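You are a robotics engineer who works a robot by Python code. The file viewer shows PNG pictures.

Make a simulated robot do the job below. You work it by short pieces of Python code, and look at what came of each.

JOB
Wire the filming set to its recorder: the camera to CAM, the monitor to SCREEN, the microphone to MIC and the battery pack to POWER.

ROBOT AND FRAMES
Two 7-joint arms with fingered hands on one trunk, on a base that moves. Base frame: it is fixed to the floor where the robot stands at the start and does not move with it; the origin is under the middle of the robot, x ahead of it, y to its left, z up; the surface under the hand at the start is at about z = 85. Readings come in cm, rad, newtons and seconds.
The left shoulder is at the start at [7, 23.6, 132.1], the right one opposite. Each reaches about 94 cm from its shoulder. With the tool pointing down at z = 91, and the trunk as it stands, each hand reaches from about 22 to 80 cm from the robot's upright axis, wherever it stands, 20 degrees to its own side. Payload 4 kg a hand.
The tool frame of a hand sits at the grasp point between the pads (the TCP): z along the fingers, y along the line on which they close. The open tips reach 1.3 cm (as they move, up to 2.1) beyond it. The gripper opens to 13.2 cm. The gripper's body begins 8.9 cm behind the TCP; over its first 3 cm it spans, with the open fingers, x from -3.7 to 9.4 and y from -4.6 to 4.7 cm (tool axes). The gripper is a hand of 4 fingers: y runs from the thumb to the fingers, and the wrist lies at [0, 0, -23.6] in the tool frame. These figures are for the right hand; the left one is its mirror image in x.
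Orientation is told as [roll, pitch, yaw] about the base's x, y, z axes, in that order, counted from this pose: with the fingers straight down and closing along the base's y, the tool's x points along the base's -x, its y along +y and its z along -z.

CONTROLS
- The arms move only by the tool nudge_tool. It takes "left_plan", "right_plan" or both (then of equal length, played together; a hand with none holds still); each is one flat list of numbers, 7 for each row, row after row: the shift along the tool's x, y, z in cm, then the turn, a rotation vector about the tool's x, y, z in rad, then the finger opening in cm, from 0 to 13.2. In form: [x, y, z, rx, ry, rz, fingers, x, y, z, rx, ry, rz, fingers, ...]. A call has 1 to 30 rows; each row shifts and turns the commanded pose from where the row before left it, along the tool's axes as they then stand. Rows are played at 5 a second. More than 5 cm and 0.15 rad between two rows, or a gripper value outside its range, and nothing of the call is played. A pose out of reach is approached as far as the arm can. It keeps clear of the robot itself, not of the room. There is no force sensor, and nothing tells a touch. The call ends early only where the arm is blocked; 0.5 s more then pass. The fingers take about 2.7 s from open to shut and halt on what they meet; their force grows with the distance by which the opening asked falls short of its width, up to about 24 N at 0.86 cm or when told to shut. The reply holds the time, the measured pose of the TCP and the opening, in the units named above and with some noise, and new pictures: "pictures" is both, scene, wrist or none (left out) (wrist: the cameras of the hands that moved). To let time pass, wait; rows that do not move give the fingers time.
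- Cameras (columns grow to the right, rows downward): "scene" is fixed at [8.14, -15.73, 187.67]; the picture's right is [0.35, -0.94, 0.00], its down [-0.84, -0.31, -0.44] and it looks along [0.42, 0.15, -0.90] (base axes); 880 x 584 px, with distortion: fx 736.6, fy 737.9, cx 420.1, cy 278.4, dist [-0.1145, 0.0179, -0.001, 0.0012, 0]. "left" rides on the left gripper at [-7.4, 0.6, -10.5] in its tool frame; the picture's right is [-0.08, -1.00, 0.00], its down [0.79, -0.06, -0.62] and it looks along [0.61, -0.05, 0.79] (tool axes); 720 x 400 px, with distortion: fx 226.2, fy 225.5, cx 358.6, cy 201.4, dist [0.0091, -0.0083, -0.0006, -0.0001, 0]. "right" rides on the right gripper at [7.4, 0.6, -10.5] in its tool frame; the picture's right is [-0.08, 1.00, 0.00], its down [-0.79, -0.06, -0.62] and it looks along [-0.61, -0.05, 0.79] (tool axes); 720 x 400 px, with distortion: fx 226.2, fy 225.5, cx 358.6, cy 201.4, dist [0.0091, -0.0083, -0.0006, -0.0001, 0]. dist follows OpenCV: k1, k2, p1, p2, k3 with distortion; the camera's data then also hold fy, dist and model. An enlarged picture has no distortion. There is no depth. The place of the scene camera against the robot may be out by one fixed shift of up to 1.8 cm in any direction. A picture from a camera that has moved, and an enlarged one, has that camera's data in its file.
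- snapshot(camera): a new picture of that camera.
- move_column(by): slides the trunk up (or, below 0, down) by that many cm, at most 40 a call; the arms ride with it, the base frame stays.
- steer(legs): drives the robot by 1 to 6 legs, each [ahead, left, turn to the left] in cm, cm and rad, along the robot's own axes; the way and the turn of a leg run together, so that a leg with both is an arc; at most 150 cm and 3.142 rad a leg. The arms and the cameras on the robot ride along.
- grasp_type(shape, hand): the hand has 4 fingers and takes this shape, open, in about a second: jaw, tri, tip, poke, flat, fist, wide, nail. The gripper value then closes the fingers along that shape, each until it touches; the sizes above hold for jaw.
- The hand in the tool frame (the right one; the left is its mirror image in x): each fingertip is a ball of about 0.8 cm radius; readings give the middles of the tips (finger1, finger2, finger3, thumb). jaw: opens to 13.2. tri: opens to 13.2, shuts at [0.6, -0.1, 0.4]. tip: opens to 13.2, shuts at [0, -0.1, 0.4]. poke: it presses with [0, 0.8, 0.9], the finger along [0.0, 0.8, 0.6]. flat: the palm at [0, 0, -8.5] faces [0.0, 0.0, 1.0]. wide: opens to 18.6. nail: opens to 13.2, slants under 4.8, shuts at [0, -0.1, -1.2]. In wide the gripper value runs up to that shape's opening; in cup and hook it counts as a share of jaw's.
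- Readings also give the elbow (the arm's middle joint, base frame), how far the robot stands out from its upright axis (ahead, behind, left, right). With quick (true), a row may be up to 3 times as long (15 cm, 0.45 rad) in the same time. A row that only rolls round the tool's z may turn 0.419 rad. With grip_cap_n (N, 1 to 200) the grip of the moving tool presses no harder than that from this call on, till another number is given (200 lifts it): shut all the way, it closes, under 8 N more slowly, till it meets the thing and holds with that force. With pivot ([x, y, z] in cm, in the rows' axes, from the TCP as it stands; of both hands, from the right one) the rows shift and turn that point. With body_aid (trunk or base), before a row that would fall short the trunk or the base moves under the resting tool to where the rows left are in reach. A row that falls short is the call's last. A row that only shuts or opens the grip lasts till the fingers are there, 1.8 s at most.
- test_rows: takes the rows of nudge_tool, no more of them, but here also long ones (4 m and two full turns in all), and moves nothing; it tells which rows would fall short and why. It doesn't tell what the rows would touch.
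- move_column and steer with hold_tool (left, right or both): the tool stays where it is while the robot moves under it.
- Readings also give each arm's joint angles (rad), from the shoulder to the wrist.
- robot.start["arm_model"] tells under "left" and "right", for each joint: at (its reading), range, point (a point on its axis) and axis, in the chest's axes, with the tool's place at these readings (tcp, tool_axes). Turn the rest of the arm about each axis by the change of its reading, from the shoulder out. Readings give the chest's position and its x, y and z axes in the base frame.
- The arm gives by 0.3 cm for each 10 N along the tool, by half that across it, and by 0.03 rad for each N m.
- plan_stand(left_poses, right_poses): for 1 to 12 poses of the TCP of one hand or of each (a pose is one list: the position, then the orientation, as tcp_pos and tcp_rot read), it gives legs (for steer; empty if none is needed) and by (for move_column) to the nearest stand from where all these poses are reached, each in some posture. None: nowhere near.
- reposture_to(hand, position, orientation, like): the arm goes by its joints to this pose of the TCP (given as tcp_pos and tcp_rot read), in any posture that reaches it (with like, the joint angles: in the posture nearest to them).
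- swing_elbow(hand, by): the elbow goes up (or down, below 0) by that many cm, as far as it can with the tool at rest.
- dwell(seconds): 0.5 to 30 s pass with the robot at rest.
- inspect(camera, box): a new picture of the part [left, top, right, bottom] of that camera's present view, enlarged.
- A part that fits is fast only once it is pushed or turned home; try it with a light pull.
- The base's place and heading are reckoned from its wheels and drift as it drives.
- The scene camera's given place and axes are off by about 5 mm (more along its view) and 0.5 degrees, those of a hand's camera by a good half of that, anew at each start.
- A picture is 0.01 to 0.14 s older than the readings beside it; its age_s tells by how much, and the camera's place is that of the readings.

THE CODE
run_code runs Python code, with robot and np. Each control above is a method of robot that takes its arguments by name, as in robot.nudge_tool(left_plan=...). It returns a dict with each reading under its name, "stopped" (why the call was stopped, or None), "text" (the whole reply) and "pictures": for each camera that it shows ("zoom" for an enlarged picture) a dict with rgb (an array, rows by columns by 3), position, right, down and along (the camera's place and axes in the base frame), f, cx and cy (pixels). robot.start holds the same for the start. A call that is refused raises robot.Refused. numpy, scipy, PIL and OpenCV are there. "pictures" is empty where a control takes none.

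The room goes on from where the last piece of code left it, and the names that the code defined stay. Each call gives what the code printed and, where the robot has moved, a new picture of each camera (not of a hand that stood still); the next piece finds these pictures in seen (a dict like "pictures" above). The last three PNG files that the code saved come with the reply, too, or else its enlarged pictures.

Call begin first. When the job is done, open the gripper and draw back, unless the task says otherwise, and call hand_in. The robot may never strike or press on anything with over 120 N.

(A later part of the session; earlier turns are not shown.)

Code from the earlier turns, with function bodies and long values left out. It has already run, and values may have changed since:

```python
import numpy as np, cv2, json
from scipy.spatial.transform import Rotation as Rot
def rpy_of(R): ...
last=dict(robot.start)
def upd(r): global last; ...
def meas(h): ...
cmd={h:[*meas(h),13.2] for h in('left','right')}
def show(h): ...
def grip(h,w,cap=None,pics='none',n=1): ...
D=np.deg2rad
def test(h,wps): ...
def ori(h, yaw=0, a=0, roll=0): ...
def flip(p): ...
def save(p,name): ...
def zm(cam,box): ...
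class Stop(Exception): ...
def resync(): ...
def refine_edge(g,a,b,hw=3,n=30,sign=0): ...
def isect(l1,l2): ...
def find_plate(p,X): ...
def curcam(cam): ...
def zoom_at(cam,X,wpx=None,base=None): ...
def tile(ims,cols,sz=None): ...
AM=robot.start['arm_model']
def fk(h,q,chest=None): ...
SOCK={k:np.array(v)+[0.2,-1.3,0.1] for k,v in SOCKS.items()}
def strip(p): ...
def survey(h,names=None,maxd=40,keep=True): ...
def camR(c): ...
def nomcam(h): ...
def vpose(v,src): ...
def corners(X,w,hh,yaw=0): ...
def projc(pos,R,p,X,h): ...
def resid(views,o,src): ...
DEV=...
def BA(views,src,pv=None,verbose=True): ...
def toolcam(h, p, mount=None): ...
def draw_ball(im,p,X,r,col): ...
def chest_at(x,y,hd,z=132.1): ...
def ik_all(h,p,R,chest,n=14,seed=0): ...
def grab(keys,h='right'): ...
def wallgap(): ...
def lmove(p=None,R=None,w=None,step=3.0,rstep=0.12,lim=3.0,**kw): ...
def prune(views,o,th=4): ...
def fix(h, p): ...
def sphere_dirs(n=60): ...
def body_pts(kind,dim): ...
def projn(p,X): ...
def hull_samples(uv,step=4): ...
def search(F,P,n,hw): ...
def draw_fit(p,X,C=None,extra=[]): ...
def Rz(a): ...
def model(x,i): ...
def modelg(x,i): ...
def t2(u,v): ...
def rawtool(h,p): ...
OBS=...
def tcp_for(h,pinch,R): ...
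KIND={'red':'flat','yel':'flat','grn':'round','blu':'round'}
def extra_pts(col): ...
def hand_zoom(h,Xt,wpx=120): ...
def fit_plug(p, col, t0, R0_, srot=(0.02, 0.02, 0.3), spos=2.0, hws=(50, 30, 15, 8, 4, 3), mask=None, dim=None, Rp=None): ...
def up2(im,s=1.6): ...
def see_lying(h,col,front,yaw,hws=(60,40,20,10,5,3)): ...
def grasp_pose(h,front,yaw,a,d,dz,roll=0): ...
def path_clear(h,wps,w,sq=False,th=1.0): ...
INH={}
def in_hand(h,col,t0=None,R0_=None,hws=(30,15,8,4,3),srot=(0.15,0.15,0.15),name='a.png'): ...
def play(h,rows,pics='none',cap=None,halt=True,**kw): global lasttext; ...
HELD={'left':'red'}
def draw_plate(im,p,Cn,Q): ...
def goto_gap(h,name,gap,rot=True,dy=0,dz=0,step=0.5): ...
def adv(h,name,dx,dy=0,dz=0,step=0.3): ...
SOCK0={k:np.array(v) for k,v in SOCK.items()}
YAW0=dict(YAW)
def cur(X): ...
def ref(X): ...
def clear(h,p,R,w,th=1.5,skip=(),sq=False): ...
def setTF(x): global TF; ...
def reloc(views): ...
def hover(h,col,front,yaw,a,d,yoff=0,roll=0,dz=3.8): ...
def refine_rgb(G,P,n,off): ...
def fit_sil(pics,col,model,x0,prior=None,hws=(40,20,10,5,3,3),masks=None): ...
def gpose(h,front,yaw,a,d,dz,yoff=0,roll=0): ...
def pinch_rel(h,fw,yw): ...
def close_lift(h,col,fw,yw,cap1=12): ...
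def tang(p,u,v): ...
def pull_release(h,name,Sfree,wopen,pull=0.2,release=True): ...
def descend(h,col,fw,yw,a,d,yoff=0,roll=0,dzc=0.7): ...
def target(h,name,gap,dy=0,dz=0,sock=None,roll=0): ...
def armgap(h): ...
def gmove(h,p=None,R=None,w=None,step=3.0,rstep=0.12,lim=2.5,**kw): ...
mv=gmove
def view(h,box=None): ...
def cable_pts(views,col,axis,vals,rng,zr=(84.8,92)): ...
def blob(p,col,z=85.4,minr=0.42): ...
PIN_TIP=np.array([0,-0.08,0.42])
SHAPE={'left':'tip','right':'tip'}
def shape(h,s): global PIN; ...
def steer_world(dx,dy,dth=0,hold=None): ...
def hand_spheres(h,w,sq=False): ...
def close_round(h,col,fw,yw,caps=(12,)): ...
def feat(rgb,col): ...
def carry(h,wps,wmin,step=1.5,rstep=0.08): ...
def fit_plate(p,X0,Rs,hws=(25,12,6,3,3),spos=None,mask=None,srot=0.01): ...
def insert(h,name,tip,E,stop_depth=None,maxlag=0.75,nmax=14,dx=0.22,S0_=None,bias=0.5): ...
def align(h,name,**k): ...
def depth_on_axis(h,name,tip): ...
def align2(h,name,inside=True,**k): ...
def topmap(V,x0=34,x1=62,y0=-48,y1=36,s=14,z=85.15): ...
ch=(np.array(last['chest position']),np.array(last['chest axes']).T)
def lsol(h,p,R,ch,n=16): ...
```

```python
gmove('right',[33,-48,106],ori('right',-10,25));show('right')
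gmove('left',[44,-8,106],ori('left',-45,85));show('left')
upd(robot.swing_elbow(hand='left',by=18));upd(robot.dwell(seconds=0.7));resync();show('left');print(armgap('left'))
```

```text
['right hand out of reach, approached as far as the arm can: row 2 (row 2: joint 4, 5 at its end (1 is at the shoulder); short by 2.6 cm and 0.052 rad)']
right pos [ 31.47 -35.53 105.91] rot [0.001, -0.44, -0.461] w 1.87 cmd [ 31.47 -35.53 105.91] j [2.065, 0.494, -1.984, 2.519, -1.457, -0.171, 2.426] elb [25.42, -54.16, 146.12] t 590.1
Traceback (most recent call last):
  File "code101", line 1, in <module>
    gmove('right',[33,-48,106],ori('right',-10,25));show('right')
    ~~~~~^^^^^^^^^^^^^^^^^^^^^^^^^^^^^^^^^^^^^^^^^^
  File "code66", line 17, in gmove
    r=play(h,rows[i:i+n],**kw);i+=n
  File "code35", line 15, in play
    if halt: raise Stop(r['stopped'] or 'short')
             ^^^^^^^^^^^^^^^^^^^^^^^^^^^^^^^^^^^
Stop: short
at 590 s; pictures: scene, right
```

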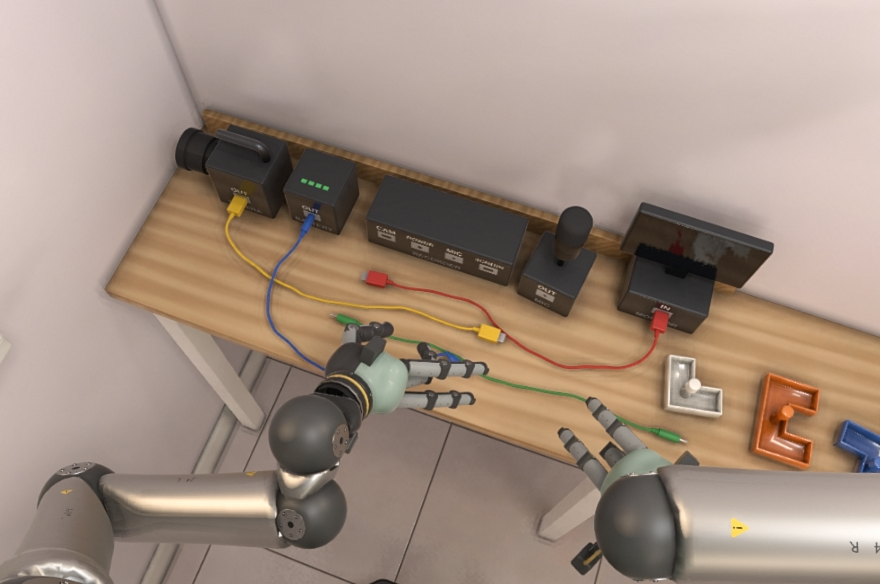

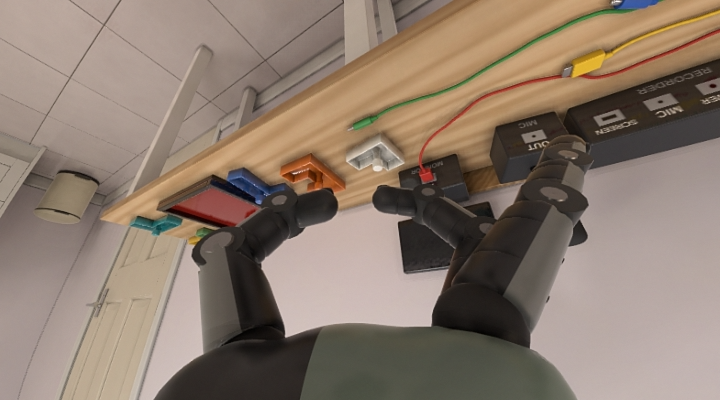

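```python
gmove('right',[40,-38,101],ori('right',-20,22));show('right')
gmove('right',[40,-45,101],ori('right',50,22));show('right')
gmove('left',[44,-8,106],ori('left',-45,85));show('left')
upd(robot.swing_elbow(hand='left',by=18));upd(robot.dwell(seconds=0.7));resync();show('left');print(armgap('left'))
```

```text
right pos [ 39.91 -37.96 101.06] rot [-0.004, -0.384, -0.345] w 1.87 cmd [ 40. -38. 101.] j [2.016, 0.618, -2.18, 2.21, -1.201, -0.274, 1.855] elb [24.48, -58.75, 143.32] t 592.2
right pos [ 39.98 -44.97 100.96] rot [0.002, -0.386, 0.88] w 1.87 cmd [ 40. -45. 101.] j [1.965, 1.208, -2.122, 2.084, -0.96, 0.044, -0.028] elb [10.98, -71.95, 136.47] t 595.2
left pos [ 43.91  -8.41 105.87] rot [-0.053, 1.482, 2.304] w 3.56 cmd [ 44.  -8. 106.] j [-0.15, 0.375, -0.016, 2.152, -0.7, -0.166, -1.031] elb [-4.64, 19.41, 99.88] t 600.0
left pos [ 44.02  -8.29 105.88] rot [-0.046, 1.483, 2.312] w 3.56 cmd [ 44.02  -8.29 105.88] j [0.552, 1.115, -1.26, 2.166, 0.323, -0.113, -0.682] elb [7.43, 36.35, 117.65] t 603.0
0.3452189002031574
at 603 s; pictures: scene, right, left
```

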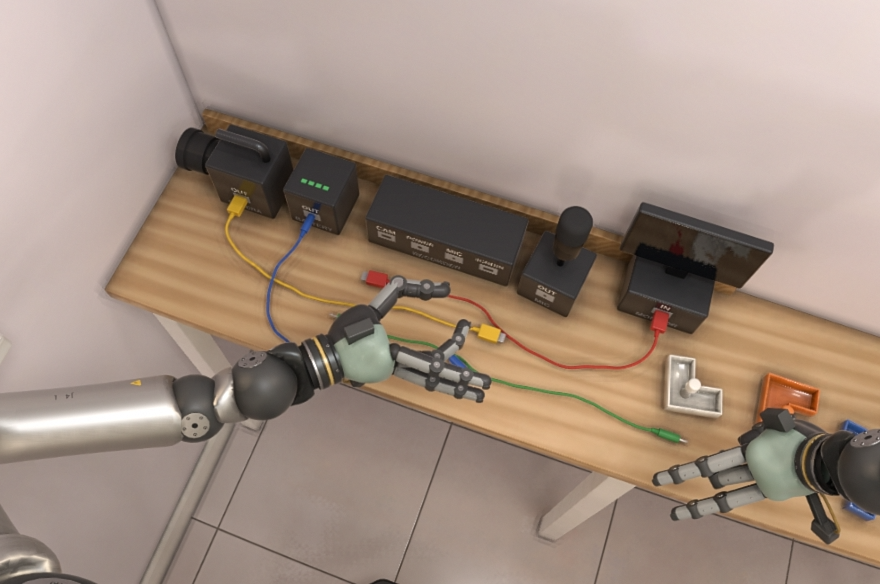

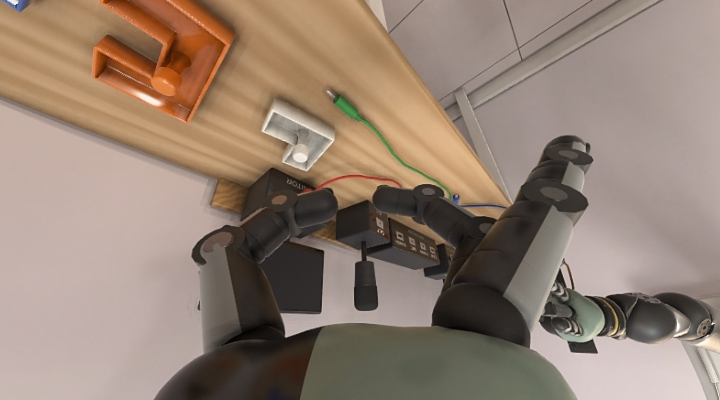

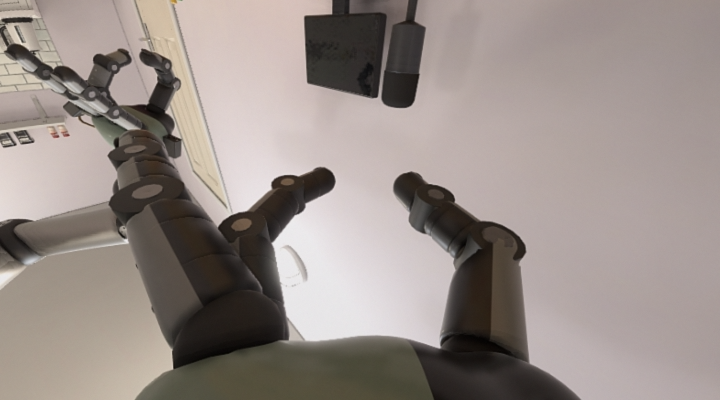

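```python
steer_world(0,-5,0);print(armgap('left'))
gmove('left',[40,-8,101],ori('left',-45,25));show('left');print(armgap('left'))
steer_world(9.5,0,0);print(armgap('left'),armgap('right'));show('left');show('right')
```

```text
[-9.86, -21.67, -0.004] [57.4, 28.8, 60.9, 63.0]
3.8784518806748682
left pos [ 39.91  -8.13 101.01] rot [-0.002, 0.437, 2.35] w 3.56 cmd [ 40.  -8. 101.] j [1.243, 0.908, -1.265, 2.162, -1.306, -0.318, 0.353] elb [19.94, 27.59, 125.92] t 613.1
11.625471880616107
[-0.78, -21.72, -0.004] [55.4, 28.8, 56.5, 63.0]
11.557111740923077 23.862954236580997
left pos [ 49.32  -8.13 100.8 ] rot [-0.002, 0.437, 2.35] w 3.56 cmd [ 49.32  -8.13 100.8 ] j [1.243, 0.909, -1.264, 2.161, -1.306, -0.316, 0.349] elb [29.27, 27.13, 125.85] t 616.4
right pos [ 49.19 -49.96 100.86] rot [0.001, -0.384, 0.879] w 1.87 cmd [ 49.19 -49.96 100.86] j [1.958, 1.208, -2.128, 2.084, -0.953, 0.035, -0.028] elb [20.47, -76.51, 136.77] t 616.4
at 616 s; pictures: scene, right, left
```

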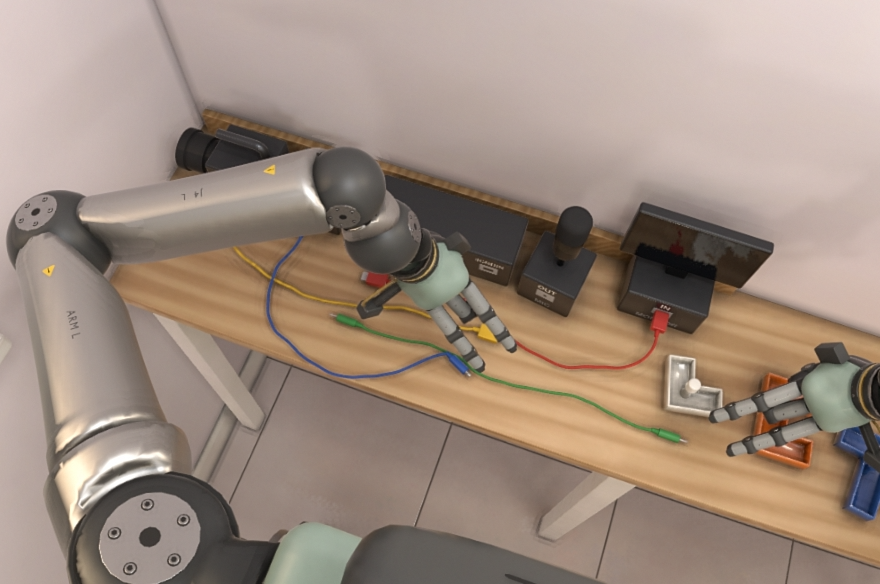

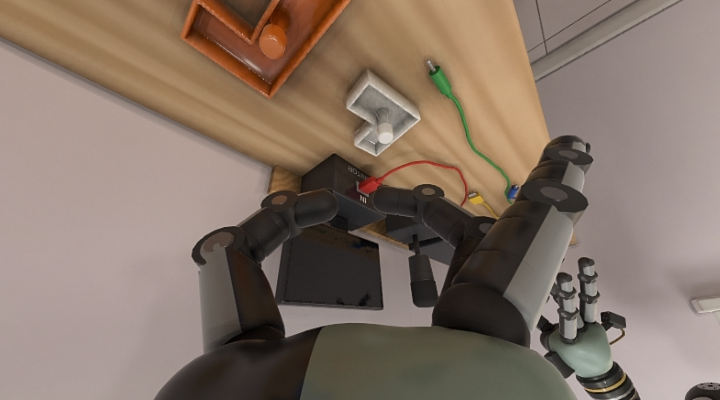

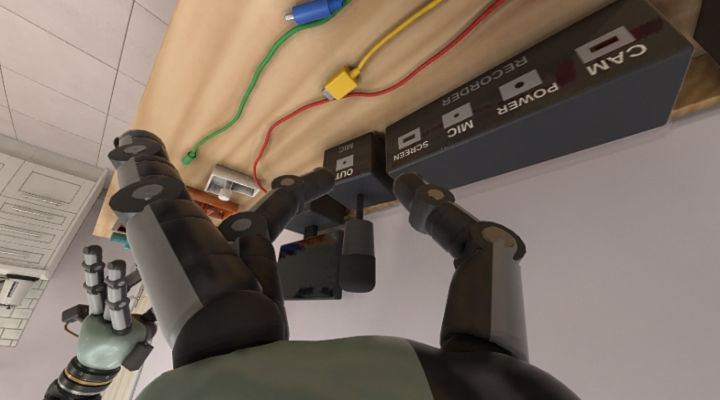

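```python
v1=survey('left',['CAM','POWER','MIC','SCREEN','mic'],keep=False)
reloc([v1])
gmove('left',[48,0,97],ori('left',0,25))
v2=survey('left',['CAM','POWER','MIC','SCREEN','mic'],keep=False)
gmove('left',[48,-10,97],ori('left',0,25))
v3=survey('left',['CAM','POWER','MIC','SCREEN','mic'],keep=False)
reloc([v1,v2,v3]);print(SOCK);show('left')
V=view('left',[0,0,720,400]);save(topmap(V),'a.png')
```

```text
left [ 49.32  -8.13 100.8 ] ['CAM', 'POWER', 'MIC', 'SCREEN', 'mic'] [29.27, 27.13, 125.85]
TF [ 0.193 -0.669 -0.   ] -0.6810322846585336 res px [0.5 0.2 0.3 0.2 0.5]
left [48. -0. 97.] ['POWER'] [29.45, 27.55, 130.68]
left [ 48. -10.  97.] ['CAM', 'SCREEN', 'mic'] [37.81, 16.48, 136.03]
TF [ 0.197 -0.657 -0.007] -0.7052183596301562 res px [1.5 1.  0.9 0.6 1.  1.9 3.4 5.2 7.1]
{'camera': array([58.4  , 30.043, 88.813]), 'battery': array([58.947, 18.423, 88.794]), 'CAM': array([59.507,  6.195, 88.799]), 'POWER': array([59.439,  0.791, 88.802]), 'MIC': array([59.383, -4.604, 88.798]), 'SCREEN': array([ 59.317, -10.003,  88.8  ]), 'mic': array([ 58.002, -19.089,  88.782]), 'monitor': array([ 61.04 , -36.064,  88.781])}
left pos [ 47.94 -10.12  97.02] rot [0.002, 0.431, -3.14] w 3.56 cmd [ 48. -10.  97.] j [1.723, 0.513, -1.977, 2.196, -1.258, -0.517, 1.656] elb [37.81, 16.48, 136.03] t 624.4
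at 625 s; pictures: scene, left, a.png
```

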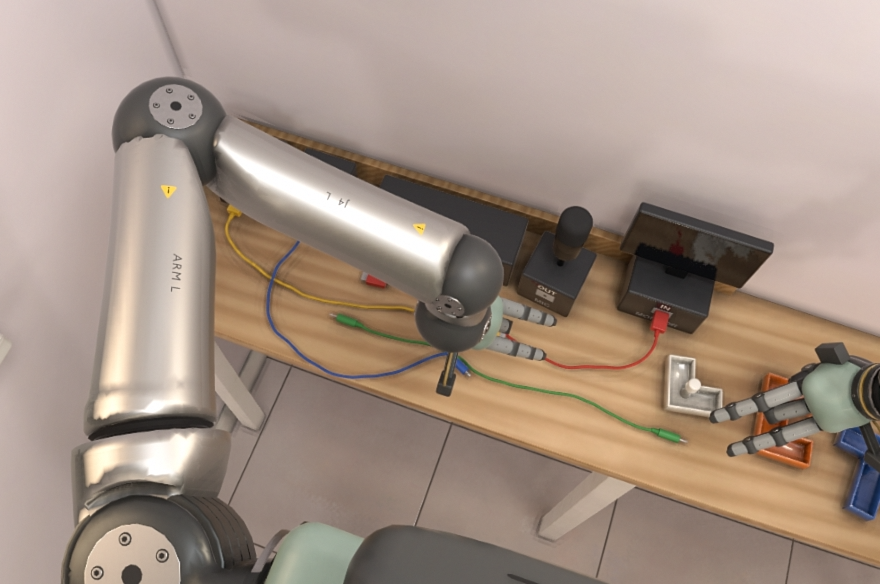

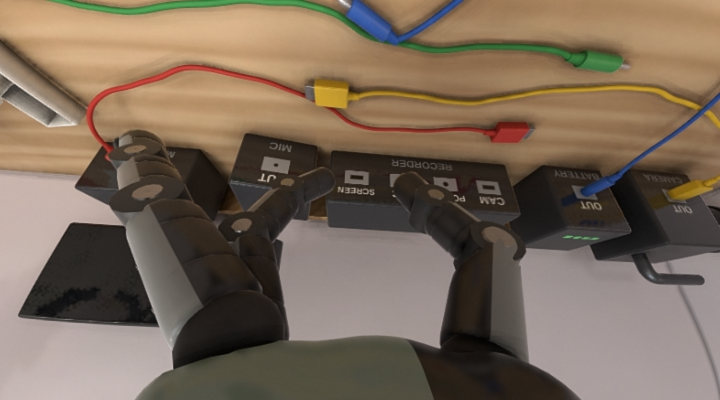

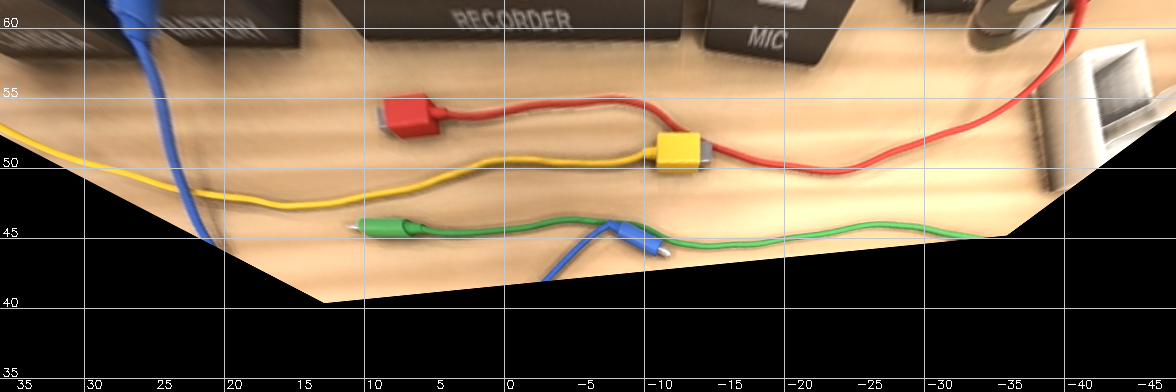

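```python
for h in('right','left'):
    for cap in(3,5,8,12,200):
        grip(h,0,cap=cap,n=4);upd(robot.dwell(seconds=1));print(h,SHAPE[h],cap,last[h+'_width'],last[h+'_fingertips'])
    grip(h,3.4,n=2);print(last[h+'_fingertips'])
```

```text
right nail 3 0.01 [[2.34, 9.06, -0.4], [0.04, 0.39, -1.18], [-2.28, 9.17, -0.39], [0.03, -0.95, -1.23]]
right nail 5 0.01 [[2.29, 8.12, 0.13], [0.04, 0.39, -1.18], [-2.32, 8.16, 0.27], [-0.05, -0.89, -1.36]]
right nail 8 0.01 [[2.29, 7.83, 0.41], [0.04, 0.39, -1.18], [-2.28, 7.81, 0.28], [-0.05, -0.89, -1.36]]
right nail 12 0.01 [[2.29, 7.83, 0.41], [0.04, 0.39, -1.18], [-2.28, 7.81, 0.28], [-0.05, -0.89, -1.36]]
right nail 200 0.01 [[2.29, 7.83, 0.41], [-0.02, 0.27, -1.1], [-2.32, 7.84, 0.34], [0.03, -0.83, -1.24]]
[[2.27, 10.2, -1.11], [0.0, 2.49, -1.02], [-2.32, 10.28, -1.15], [0.01, -2.78, -1.32]]
left tip 3 0.0 [[-2.28, 9.18, -0.38], [0.0, 0.55, 0.49], [2.27, 9.12, -0.36], [0.07, -0.89, 0.33]]
left tip 5 0.0 [[-2.26, 8.14, 0.18], [0.0, 0.55, 0.49], [2.18, 8.2, 0.09], [-0.05, -0.78, 0.43]]
left tip 8 0.0 [[-2.29, 7.79, 0.32], [0.0, 0.55, 0.49], [2.28, 7.75, 0.29], [0.0, -0.76, 0.28]]
left tip 12 0.0 [[-2.29, 7.79, 0.32], [0.0, 0.55, 0.49], [2.28, 7.75, 0.29], [0.11, -0.67, 0.3]]
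left tip 200 0.0 [[-2.26, 7.71, 0.38], [-0.01, 0.37, 0.44], [2.38, 7.8, 0.32], [0.02, -0.64, 0.29]]
[[-2.29, 10.18, -1.22], [-0.02, 2.46, 0.53], [2.32, 10.2, -1.17], [0.02, -2.57, 0.41]]
at 651 s; pictures: scene, right
```

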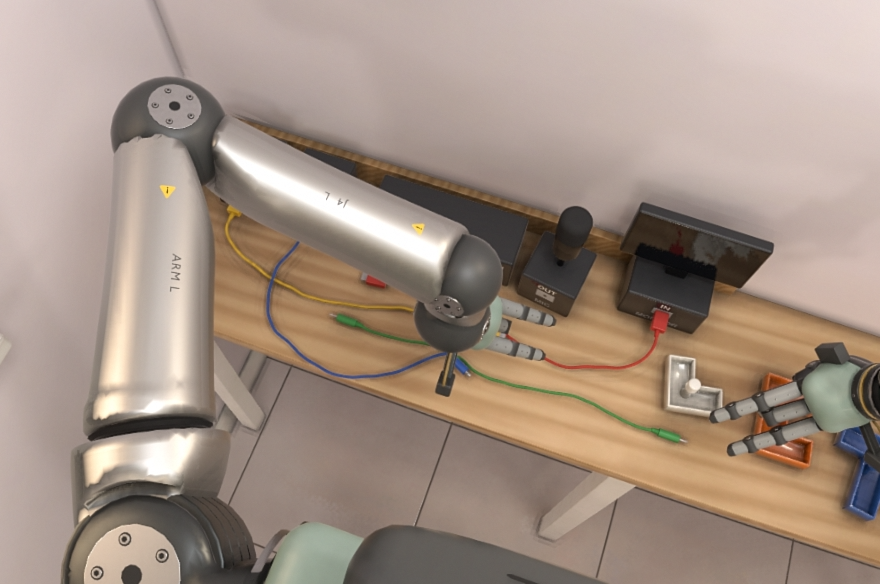

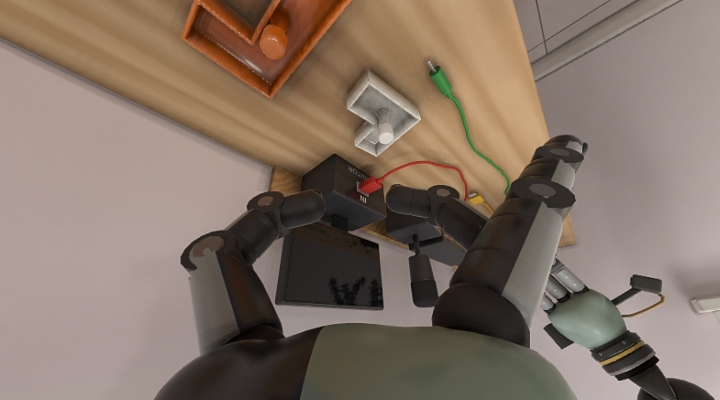

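```python
h='left';PIN=PIN_TIP
gmove(h,[48,-8,96],ori(h,-60,22));show(h)
fw,yw=hover(h,'yel',cur([51.2,-13.9,85.41]),-90.5,20,2.2,dz=4.2);show(h)
V=view(h,[200,60,520,238]);save(V['rgb'],'b.png')
```

```text
left pos [47.96 -7.73 96.09] rot [0.003, 0.386, 2.099] w 3.33 cmd [48. -8. 96.] j [1.721, 0.883, -2.007, 2.11, -0.859, -0.133, 0.112] elb [30.54, 26.88, 134.26] t 654.7
at grasp []
path clearance {}
plug front (cmd frame) [ 51.172 -14.635  85.414] yaw -91.05 pitch 0.38 [(185, 0.22)]
left pos [ 50.98 -11.91  90.02] rot [0.003, 0.353, 1.568] w 3.33 cmd [ 51.167 -12.128  89.998] j [1.623, 0.616, -2.08, 1.742, -0.775, 0.124, -0.454] elb [36.28, 19.74, 132.99] t 658.1
at 659 s; pictures: scene, left, a.png, b.png
```

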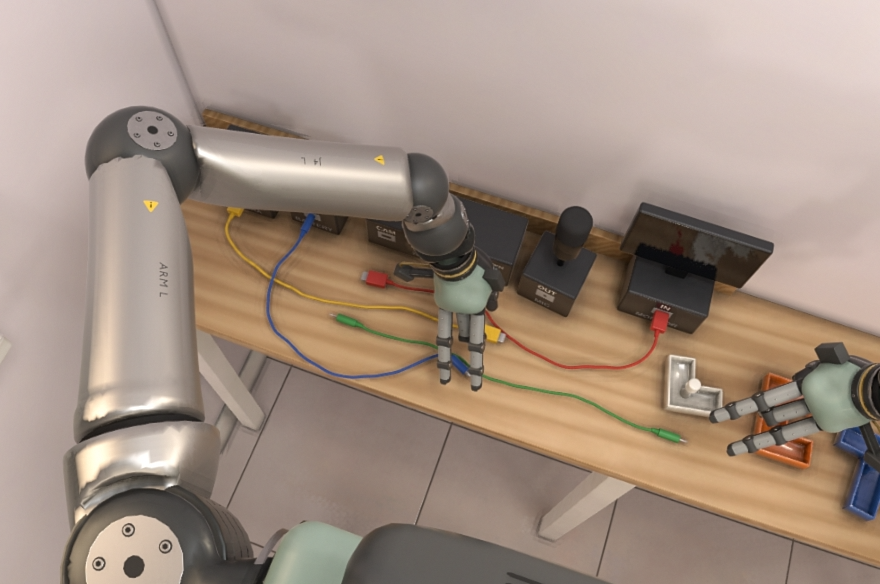

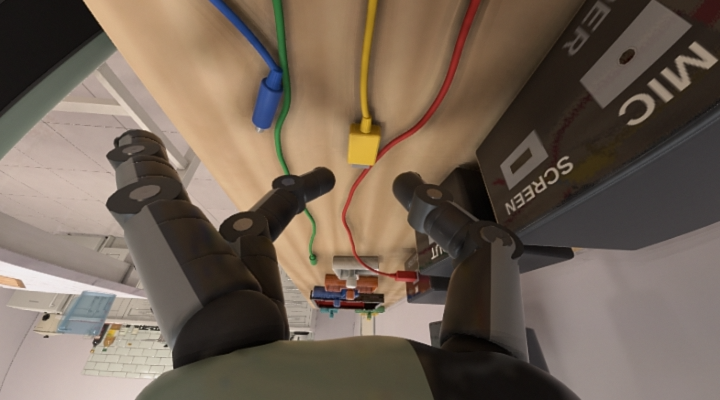

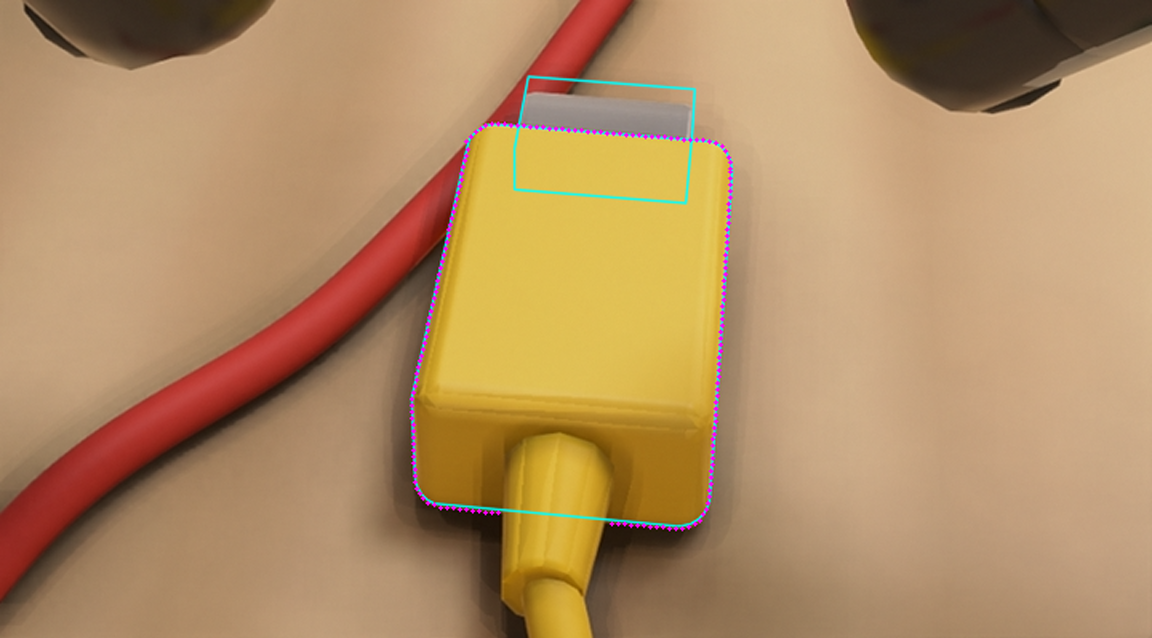

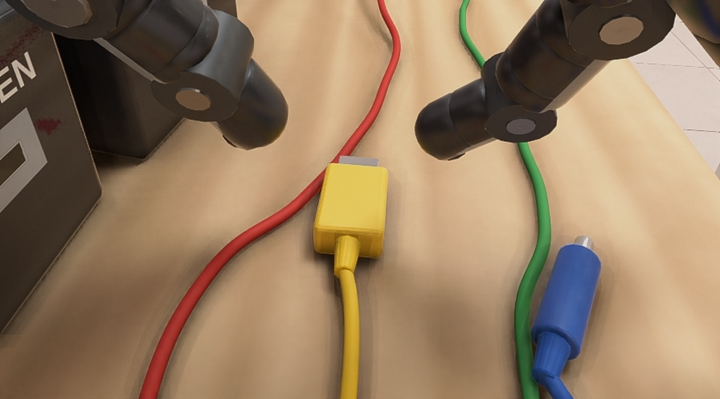

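```python
h='left';grip(h,2.4)
P,R=gpose(h,fw,yw,20,5.8,3.5);mv(h,P,R,step=1.5)
P,R=gpose(h,fw,yw,20,5.8,1.3);print(clear(h,P-[0,0,.6],R,3.2,th=1.0,skip=('table',)));mv(h,P,R,step=0.7)
fw,yw=see_lying(h,'yel',fw,yw,hws=(25,15,8,4,3));pinch_rel(h,fw,yw)
ims=[view(h,[200,60,520,238])['rgb']]
P,R=gpose(h,fw,yw,20,5.8,0.68);mv(h,P,R,step=0.3);grip(h,3.2,n=2)
ims.append(view(h,[200,60,520,238])['rgb'])
P,R=gpose(h,fw,yw,20,2.3,0.68);mv(h,P,R,step=0.5)
fw,yw=see_lying(h,'yel',fw,yw,hws=(25,15,8,4,3));pinch_rel(h,fw,yw)
ims.append(view(h,[200,60,520,238])['rgb']);save(tile([i[:396] for i in ims],2),'b.png')
```

```text
[]
plug front (cmd frame) [ 51.052 -14.646  85.28 ] yaw -91.14 pitch 0.56 [(153, 0.41)]
pinch rel plug front [-5.813  0.112  1.434] meas-cmd [-0.102  0.201  0.041]
plug front (cmd frame) [ 50.995 -14.776  85.215] yaw -91.05 pitch 0.9 [(194, 0.46)]
pinch rel plug front [-2.431  0.059  0.746] meas-cmd [-0.081  0.261  0.115]
at 669 s; pictures: scene, left, a.png, b.png
```

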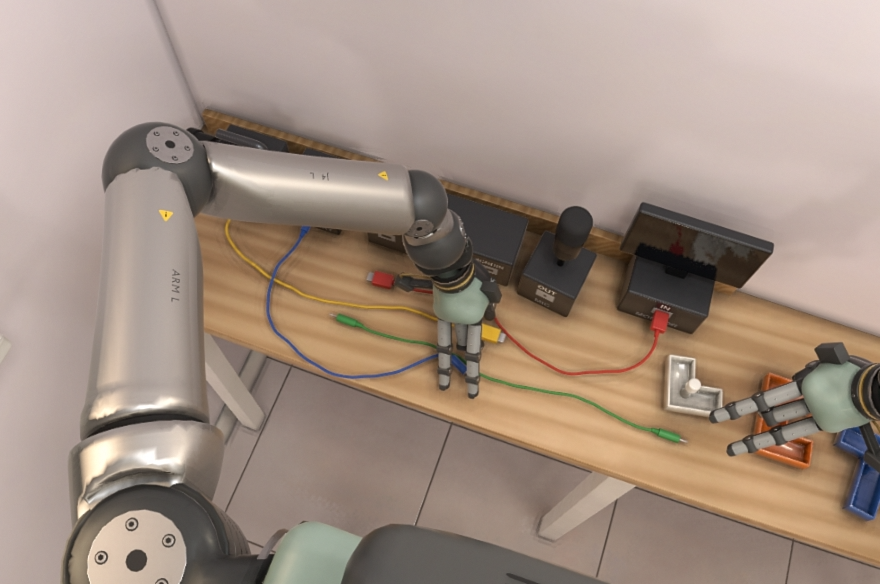

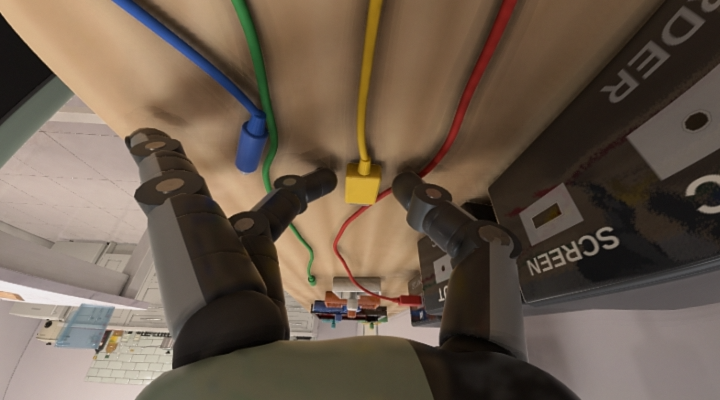

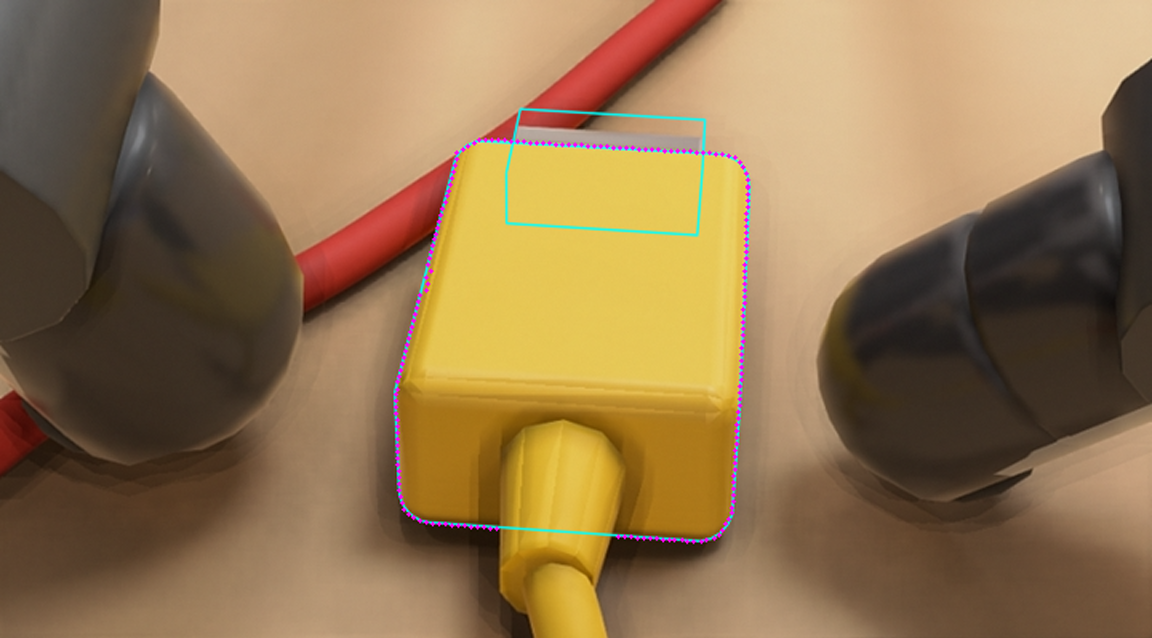

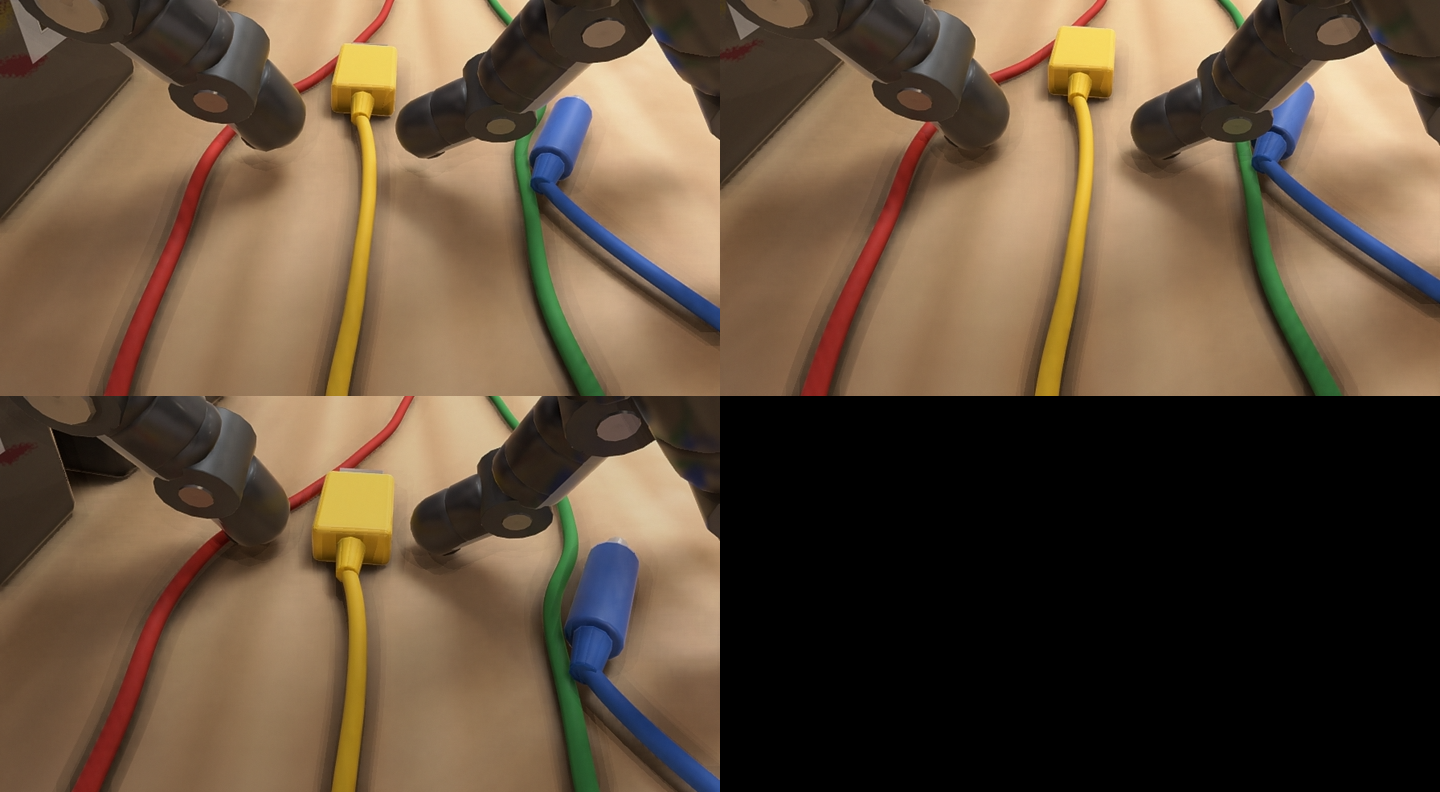

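```python
h='left'
P,R=gpose(h,fw,yw,20,2.15,0.58);mv(h,P,R,step=0.3)
fw,yw=see_lying(h,'yel',fw,yw,hws=(25,15,8,4,3));pinch_rel(h,fw,yw)
HELD[h]='yel';P,R=cmd[h][0],cmd[h][1];INH[h]=(R.T@(fw-P),R.T@Rz(D(yw)))
grip(h,0.9,cap=3,n=6);print(last[h+'_width'],last[h+'_fingertips'])
im0=in_hand(h,'yel',name=None)[2]
mv(h,cmd[h][0]+[-0.3,0.8,2.6],step=0.5);upd(robot.dwell(seconds=0.4));print(last[h+'_width'])
grip(h,0.9,cap=14,n=3)
im1=in_hand(h,'yel',name=None)[2];print(last[h+'_width'],last[h+'_fingertips'])
save(tile([i[:396] for i in(im0,im1)],2),'a.png')
```

```text
plug front (cmd frame) [ 50.974 -14.741  85.114] yaw -90.99 pitch 0.87 [(198, 0.42)]
pinch rel plug front [-2.116  0.023  0.68 ] meas-cmd [-0.047  0.151  0.271]
1.63 [[-2.3, 9.48, -0.64], [0.0, 1.63, 0.43], [2.28, 9.42, -0.52], [0.04, -1.9, 0.38]]
in hand [ 1.608 -0.276  1.787] pinch in plug frame [-1.971 -0.086  0.776] world rpy [  0.087  -1.19  -87.927] [(185, 0.19)]
Traceback (most recent call last):
  File "code108", line 7, in <module>
    mv(h,cmd[h][0]+[-0.3,0.8,2.6],step=0.5);upd(robot.dwell(seconds=0.4));print(last[h+'_width'])
                                                ~~~~~~~~~~~^^^^^^^^^^^^^
Refused: 0.4 is not a number from 0.5 to 30
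at 674 s; pictures: scene, left, a.png
```

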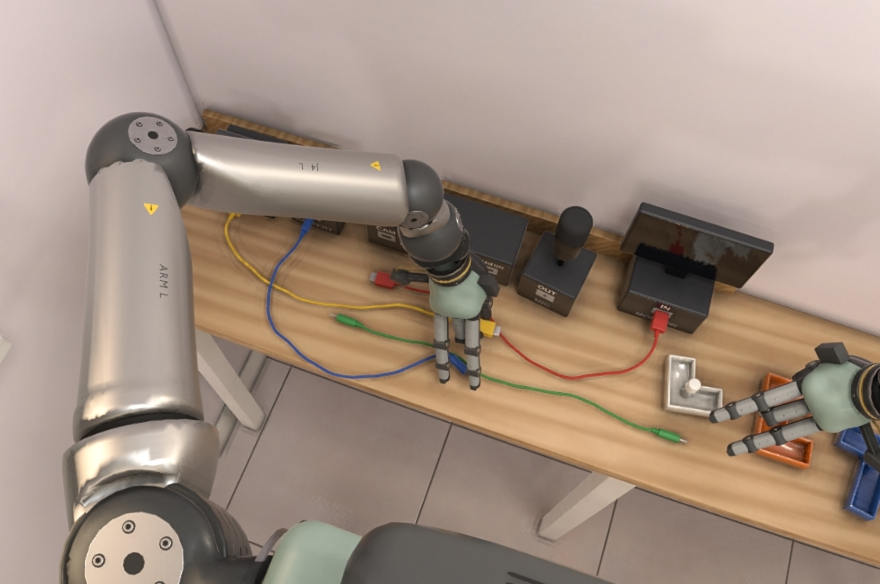

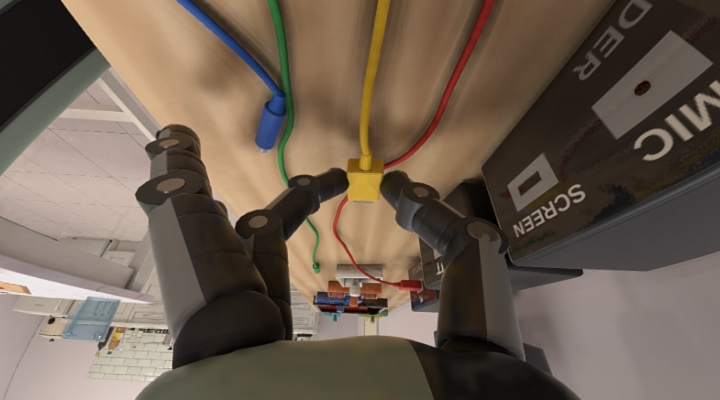

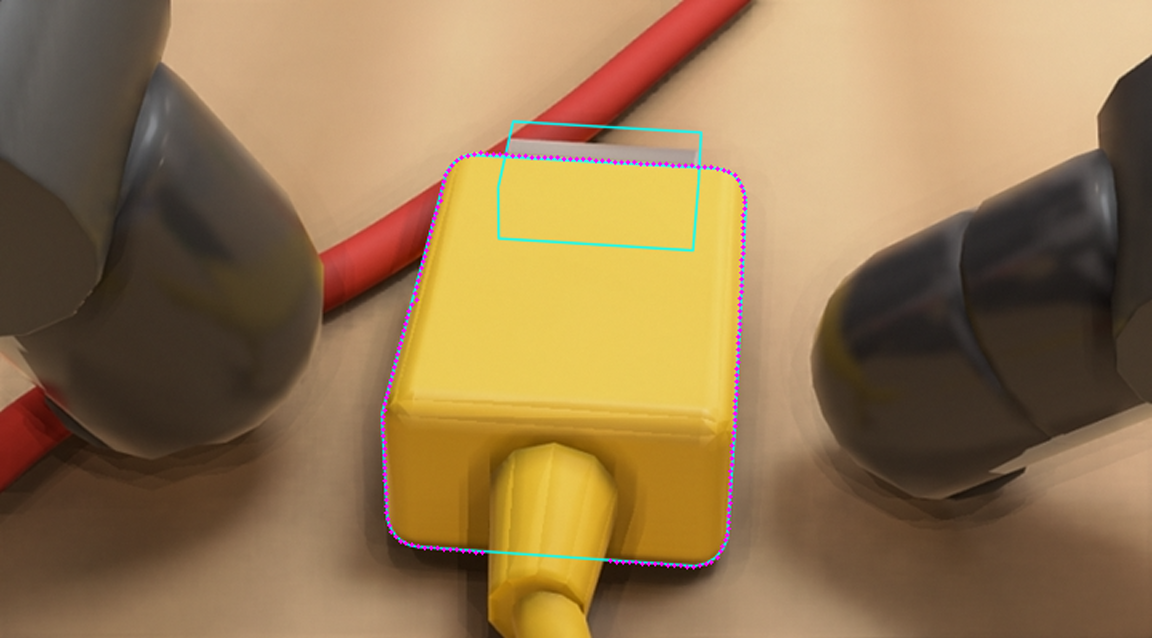

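```python
h='left'
grip(h,0.9,cap=20,n=3)
in_hand(h,'yel');print(last[h+'_width'],last[h+'_fingertips'])
def ppose(h,front,yaw,pitch=0,roll=0):
    t,Rp=INH[h];Rw=Rot.from_euler('xyz',[roll,pitch,yaw],degrees=True).as_matrix();R=Rw@Rp.T
    return np.array(front,float)-R@t,R
wps=[ppose(h,[50,-12,94],-90),ppose(h,[49,-2,100],-70),ppose(h,[47,8,102],-40),ppose(h,[45,13,100],-5),ppose(h,[50,12.5,92],-5),ppose(h,[55.5,12,87],-10)]
path_clear(h,wps,1.7,sq=True,th=2);test(h,wps)
ch=(np.array(last['chest position']),np.array(last['chest axes']).T)
for i in(3,5): print(i);lsol(h,*wps[i],ch,n=10)
```

```text
in hand [ 1.641 -0.213  1.742] pinch in plug frame [-1.971 -0.017  0.756] world rpy [  0.952  -2.15  -88.083] [(168, 0.36)]
1.57 [[-2.26, 8.17, 0.19], [0.0, 1.63, 0.43], [2.27, 8.43, 0.13], [-0.07, -1.79, 0.3]]
path clearance {('table', 'f1'): 1.56}
every row is in reach
left fingertips at the last pose, as now bent (base frame): [[49.5, 5.0, 87.4], [53.1, 10.8, 87.7], [53.6, 3.7, 88.9], [53.8, 14.2, 87.8]]
3
   [-0.5   2.51 -0.16  2.33 -0.24 -0.1   0.89] [ 22.  23. 156.]
5
   [ 0.64  1.02 -0.78  1.74 -1.24 -0.49  0.16] [ 20.  30. 118.]
   [ 0.72  1.05 -0.89  1.74 -1.2  -0.46  0.18] [ 21.  31. 120.]
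   [-1.12  2.43  0.25  1.84 -0.28 -0.09  0.74] [ 32.  24. 142.]
at 675 s; pictures: scene, a.png
```

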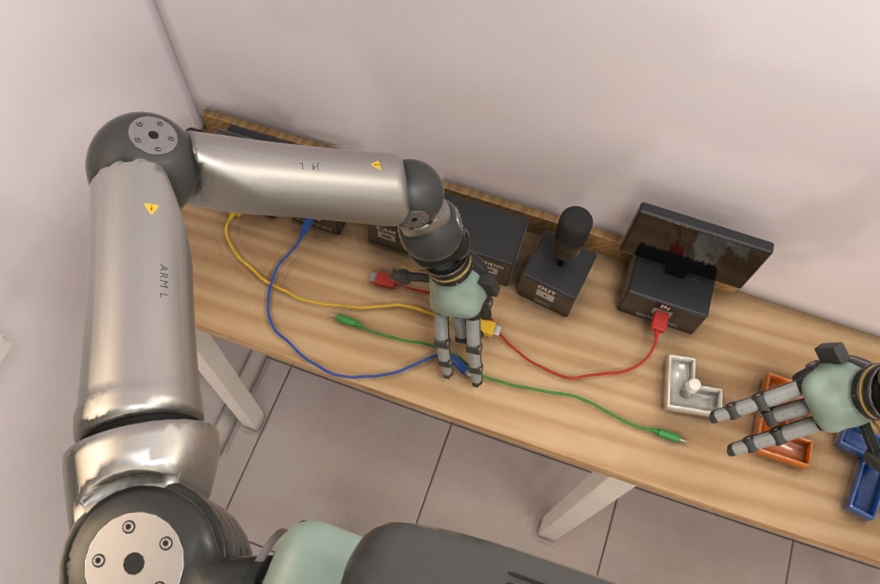

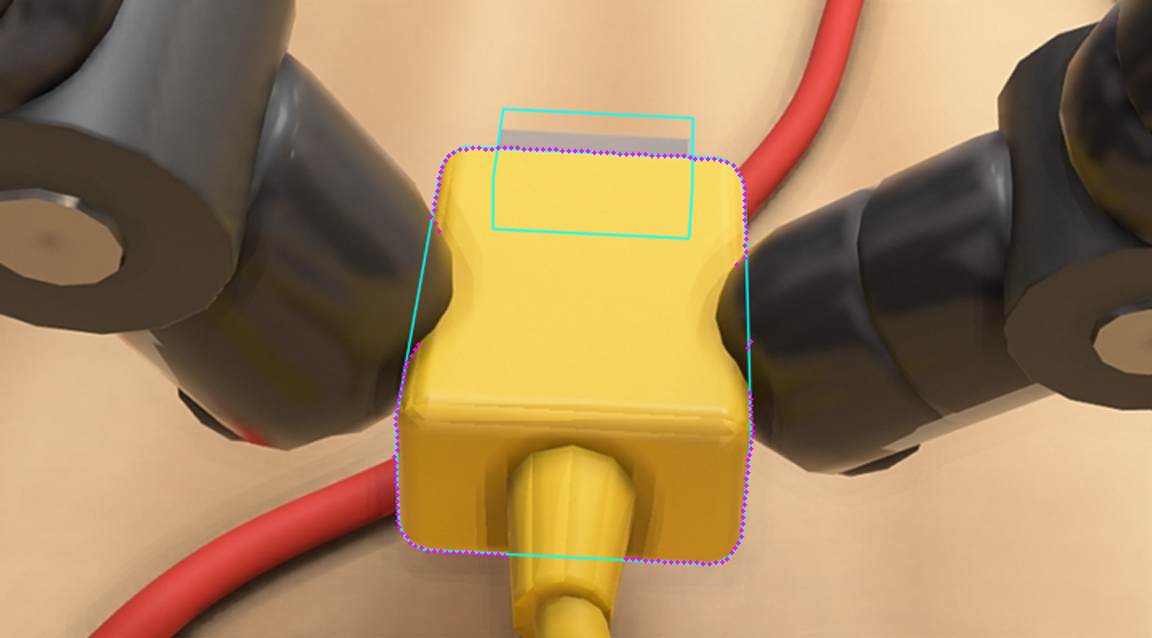

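```python
h='left'
carry(h,wps[:3],1.3)
in_hand(h,'yel')
```

```text
[49.9 -9.9 95.2] w 1.57 gap 16.5 [34.99, 21.43, 135.69]
[ 48.2  -0.1 101.2] w 1.57 gap 9.1 [26.53, 29.9, 137.6]
[ 45.3   9.3 103.2] w 1.57 gap 3.9 [16.97, 34.7, 135.38]
in hand [ 1.655 -0.219  1.736] pinch in plug frame [-1.979 -0.016  0.758] world rpy [  0.527  -0.369 -40.002] [(156, 0.2)]
at 687 s; pictures: scene, left, a.png
```

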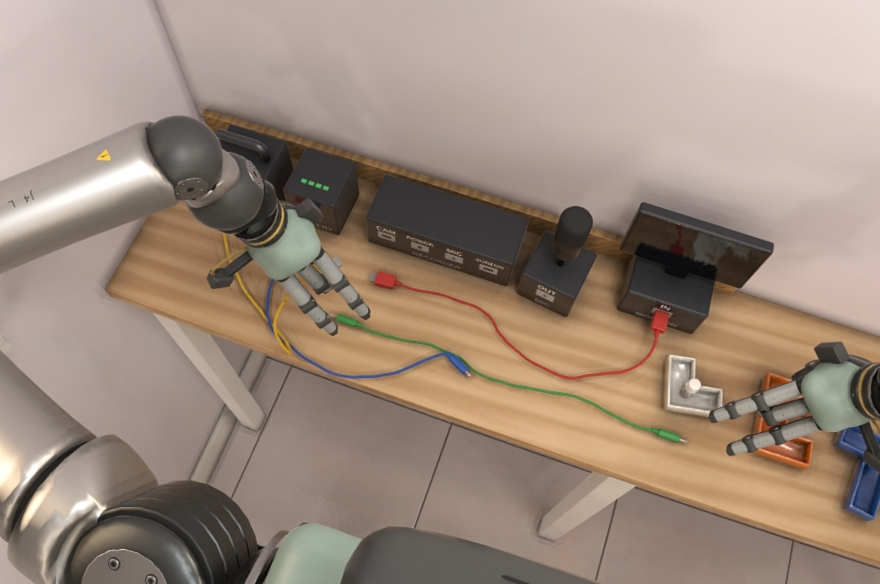

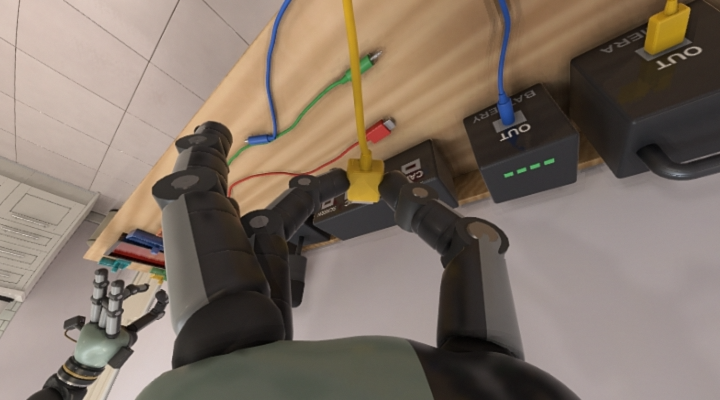

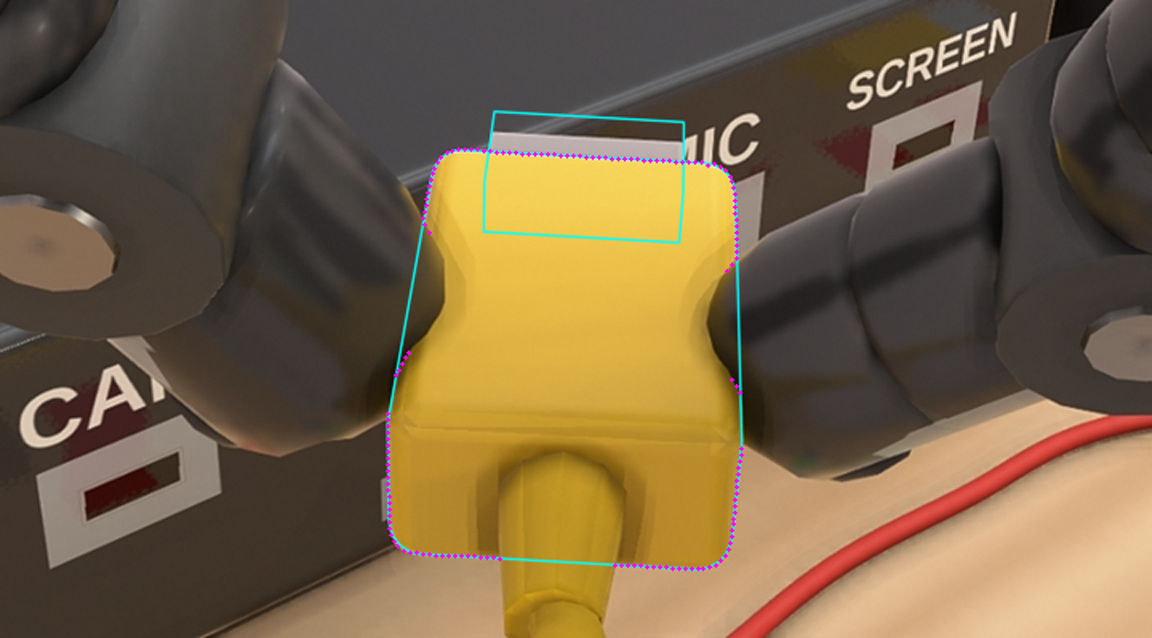

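```python
def add_plug(name,col):
    S=SOCK0[name];hw=1.05 if KIND[col]=='flat' else 0.6;yw_=YAW0[DEV[name]];c=np.cos(yw_);s=np.sin(yw_)
    for k,(a,b,hy,z0,z1) in enumerate([(0,3.0,hw,-.6,.6),(3.0,5.0,.45,-.6,.45),(5.0,8.0,.7,-1.8,0.1)]):
        x0=S[0]-b*c;yc=S[1]-b*s
        OBS['p_%s%d'%(name,k)]=([x0,yc-hy,S[2]+z0],[x0+b-a,yc+hy,S[2]+z1],yw_)
add_plug('battery','blu');add_plug('camera','yel');add_plug('monitor','red')
OBS['redL']=([52.3,3.5,84.8],[54.7,8.0,86.0],0)
h='left'
for fr,ya in(([55.5,12,85.41],-20),([53.5,12,85.41],-20),([54,11.5,85.41],-10),([53,12,85.41],-10)):
    p_,R_=ppose(h,fr,ya);print(fr,ya,clear(h,p_,R_,3.4,th=1.2,skip=('table',)),clear(h,p_,R_,1.6,th=1.2,skip=('table',),sq=True))
```

```text
[55.5, 12, 85.41] -20 [('p_battery0', 'thumb', 0.52), ('p_battery1', 'thumb', -0.22), ('p_battery2', 'thumb', 0.01)] [('p_battery0', 'thumb', 0.75), ('p_battery1', 'thumb', 0.02), ('p_battery2', 'thumb', 0.24), ('redL', 'f3', 0.27)]
[53.5, 12, 85.41] -20 [('p_battery1', 'thumb', 0.64), ('p_battery2', 'thumb', -0.02)] [('p_battery1', 'thumb', 0.88), ('p_battery2', 'thumb', 0.25)]
[54, 11.5, 85.41] -10 [('p_battery2', 'thumb', 0.4)] [('p_battery2', 'thumb', 0.66), ('redL', 'f3', 0.28)]
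[53, 12, 85.41] -10 [('p_battery2', 'thumb', 0.16)] [('p_battery2', 'thumb', 0.42), ('redL', 'f3', 0.75)]
at 687 s; pictures: none, as the robot has not moved
```

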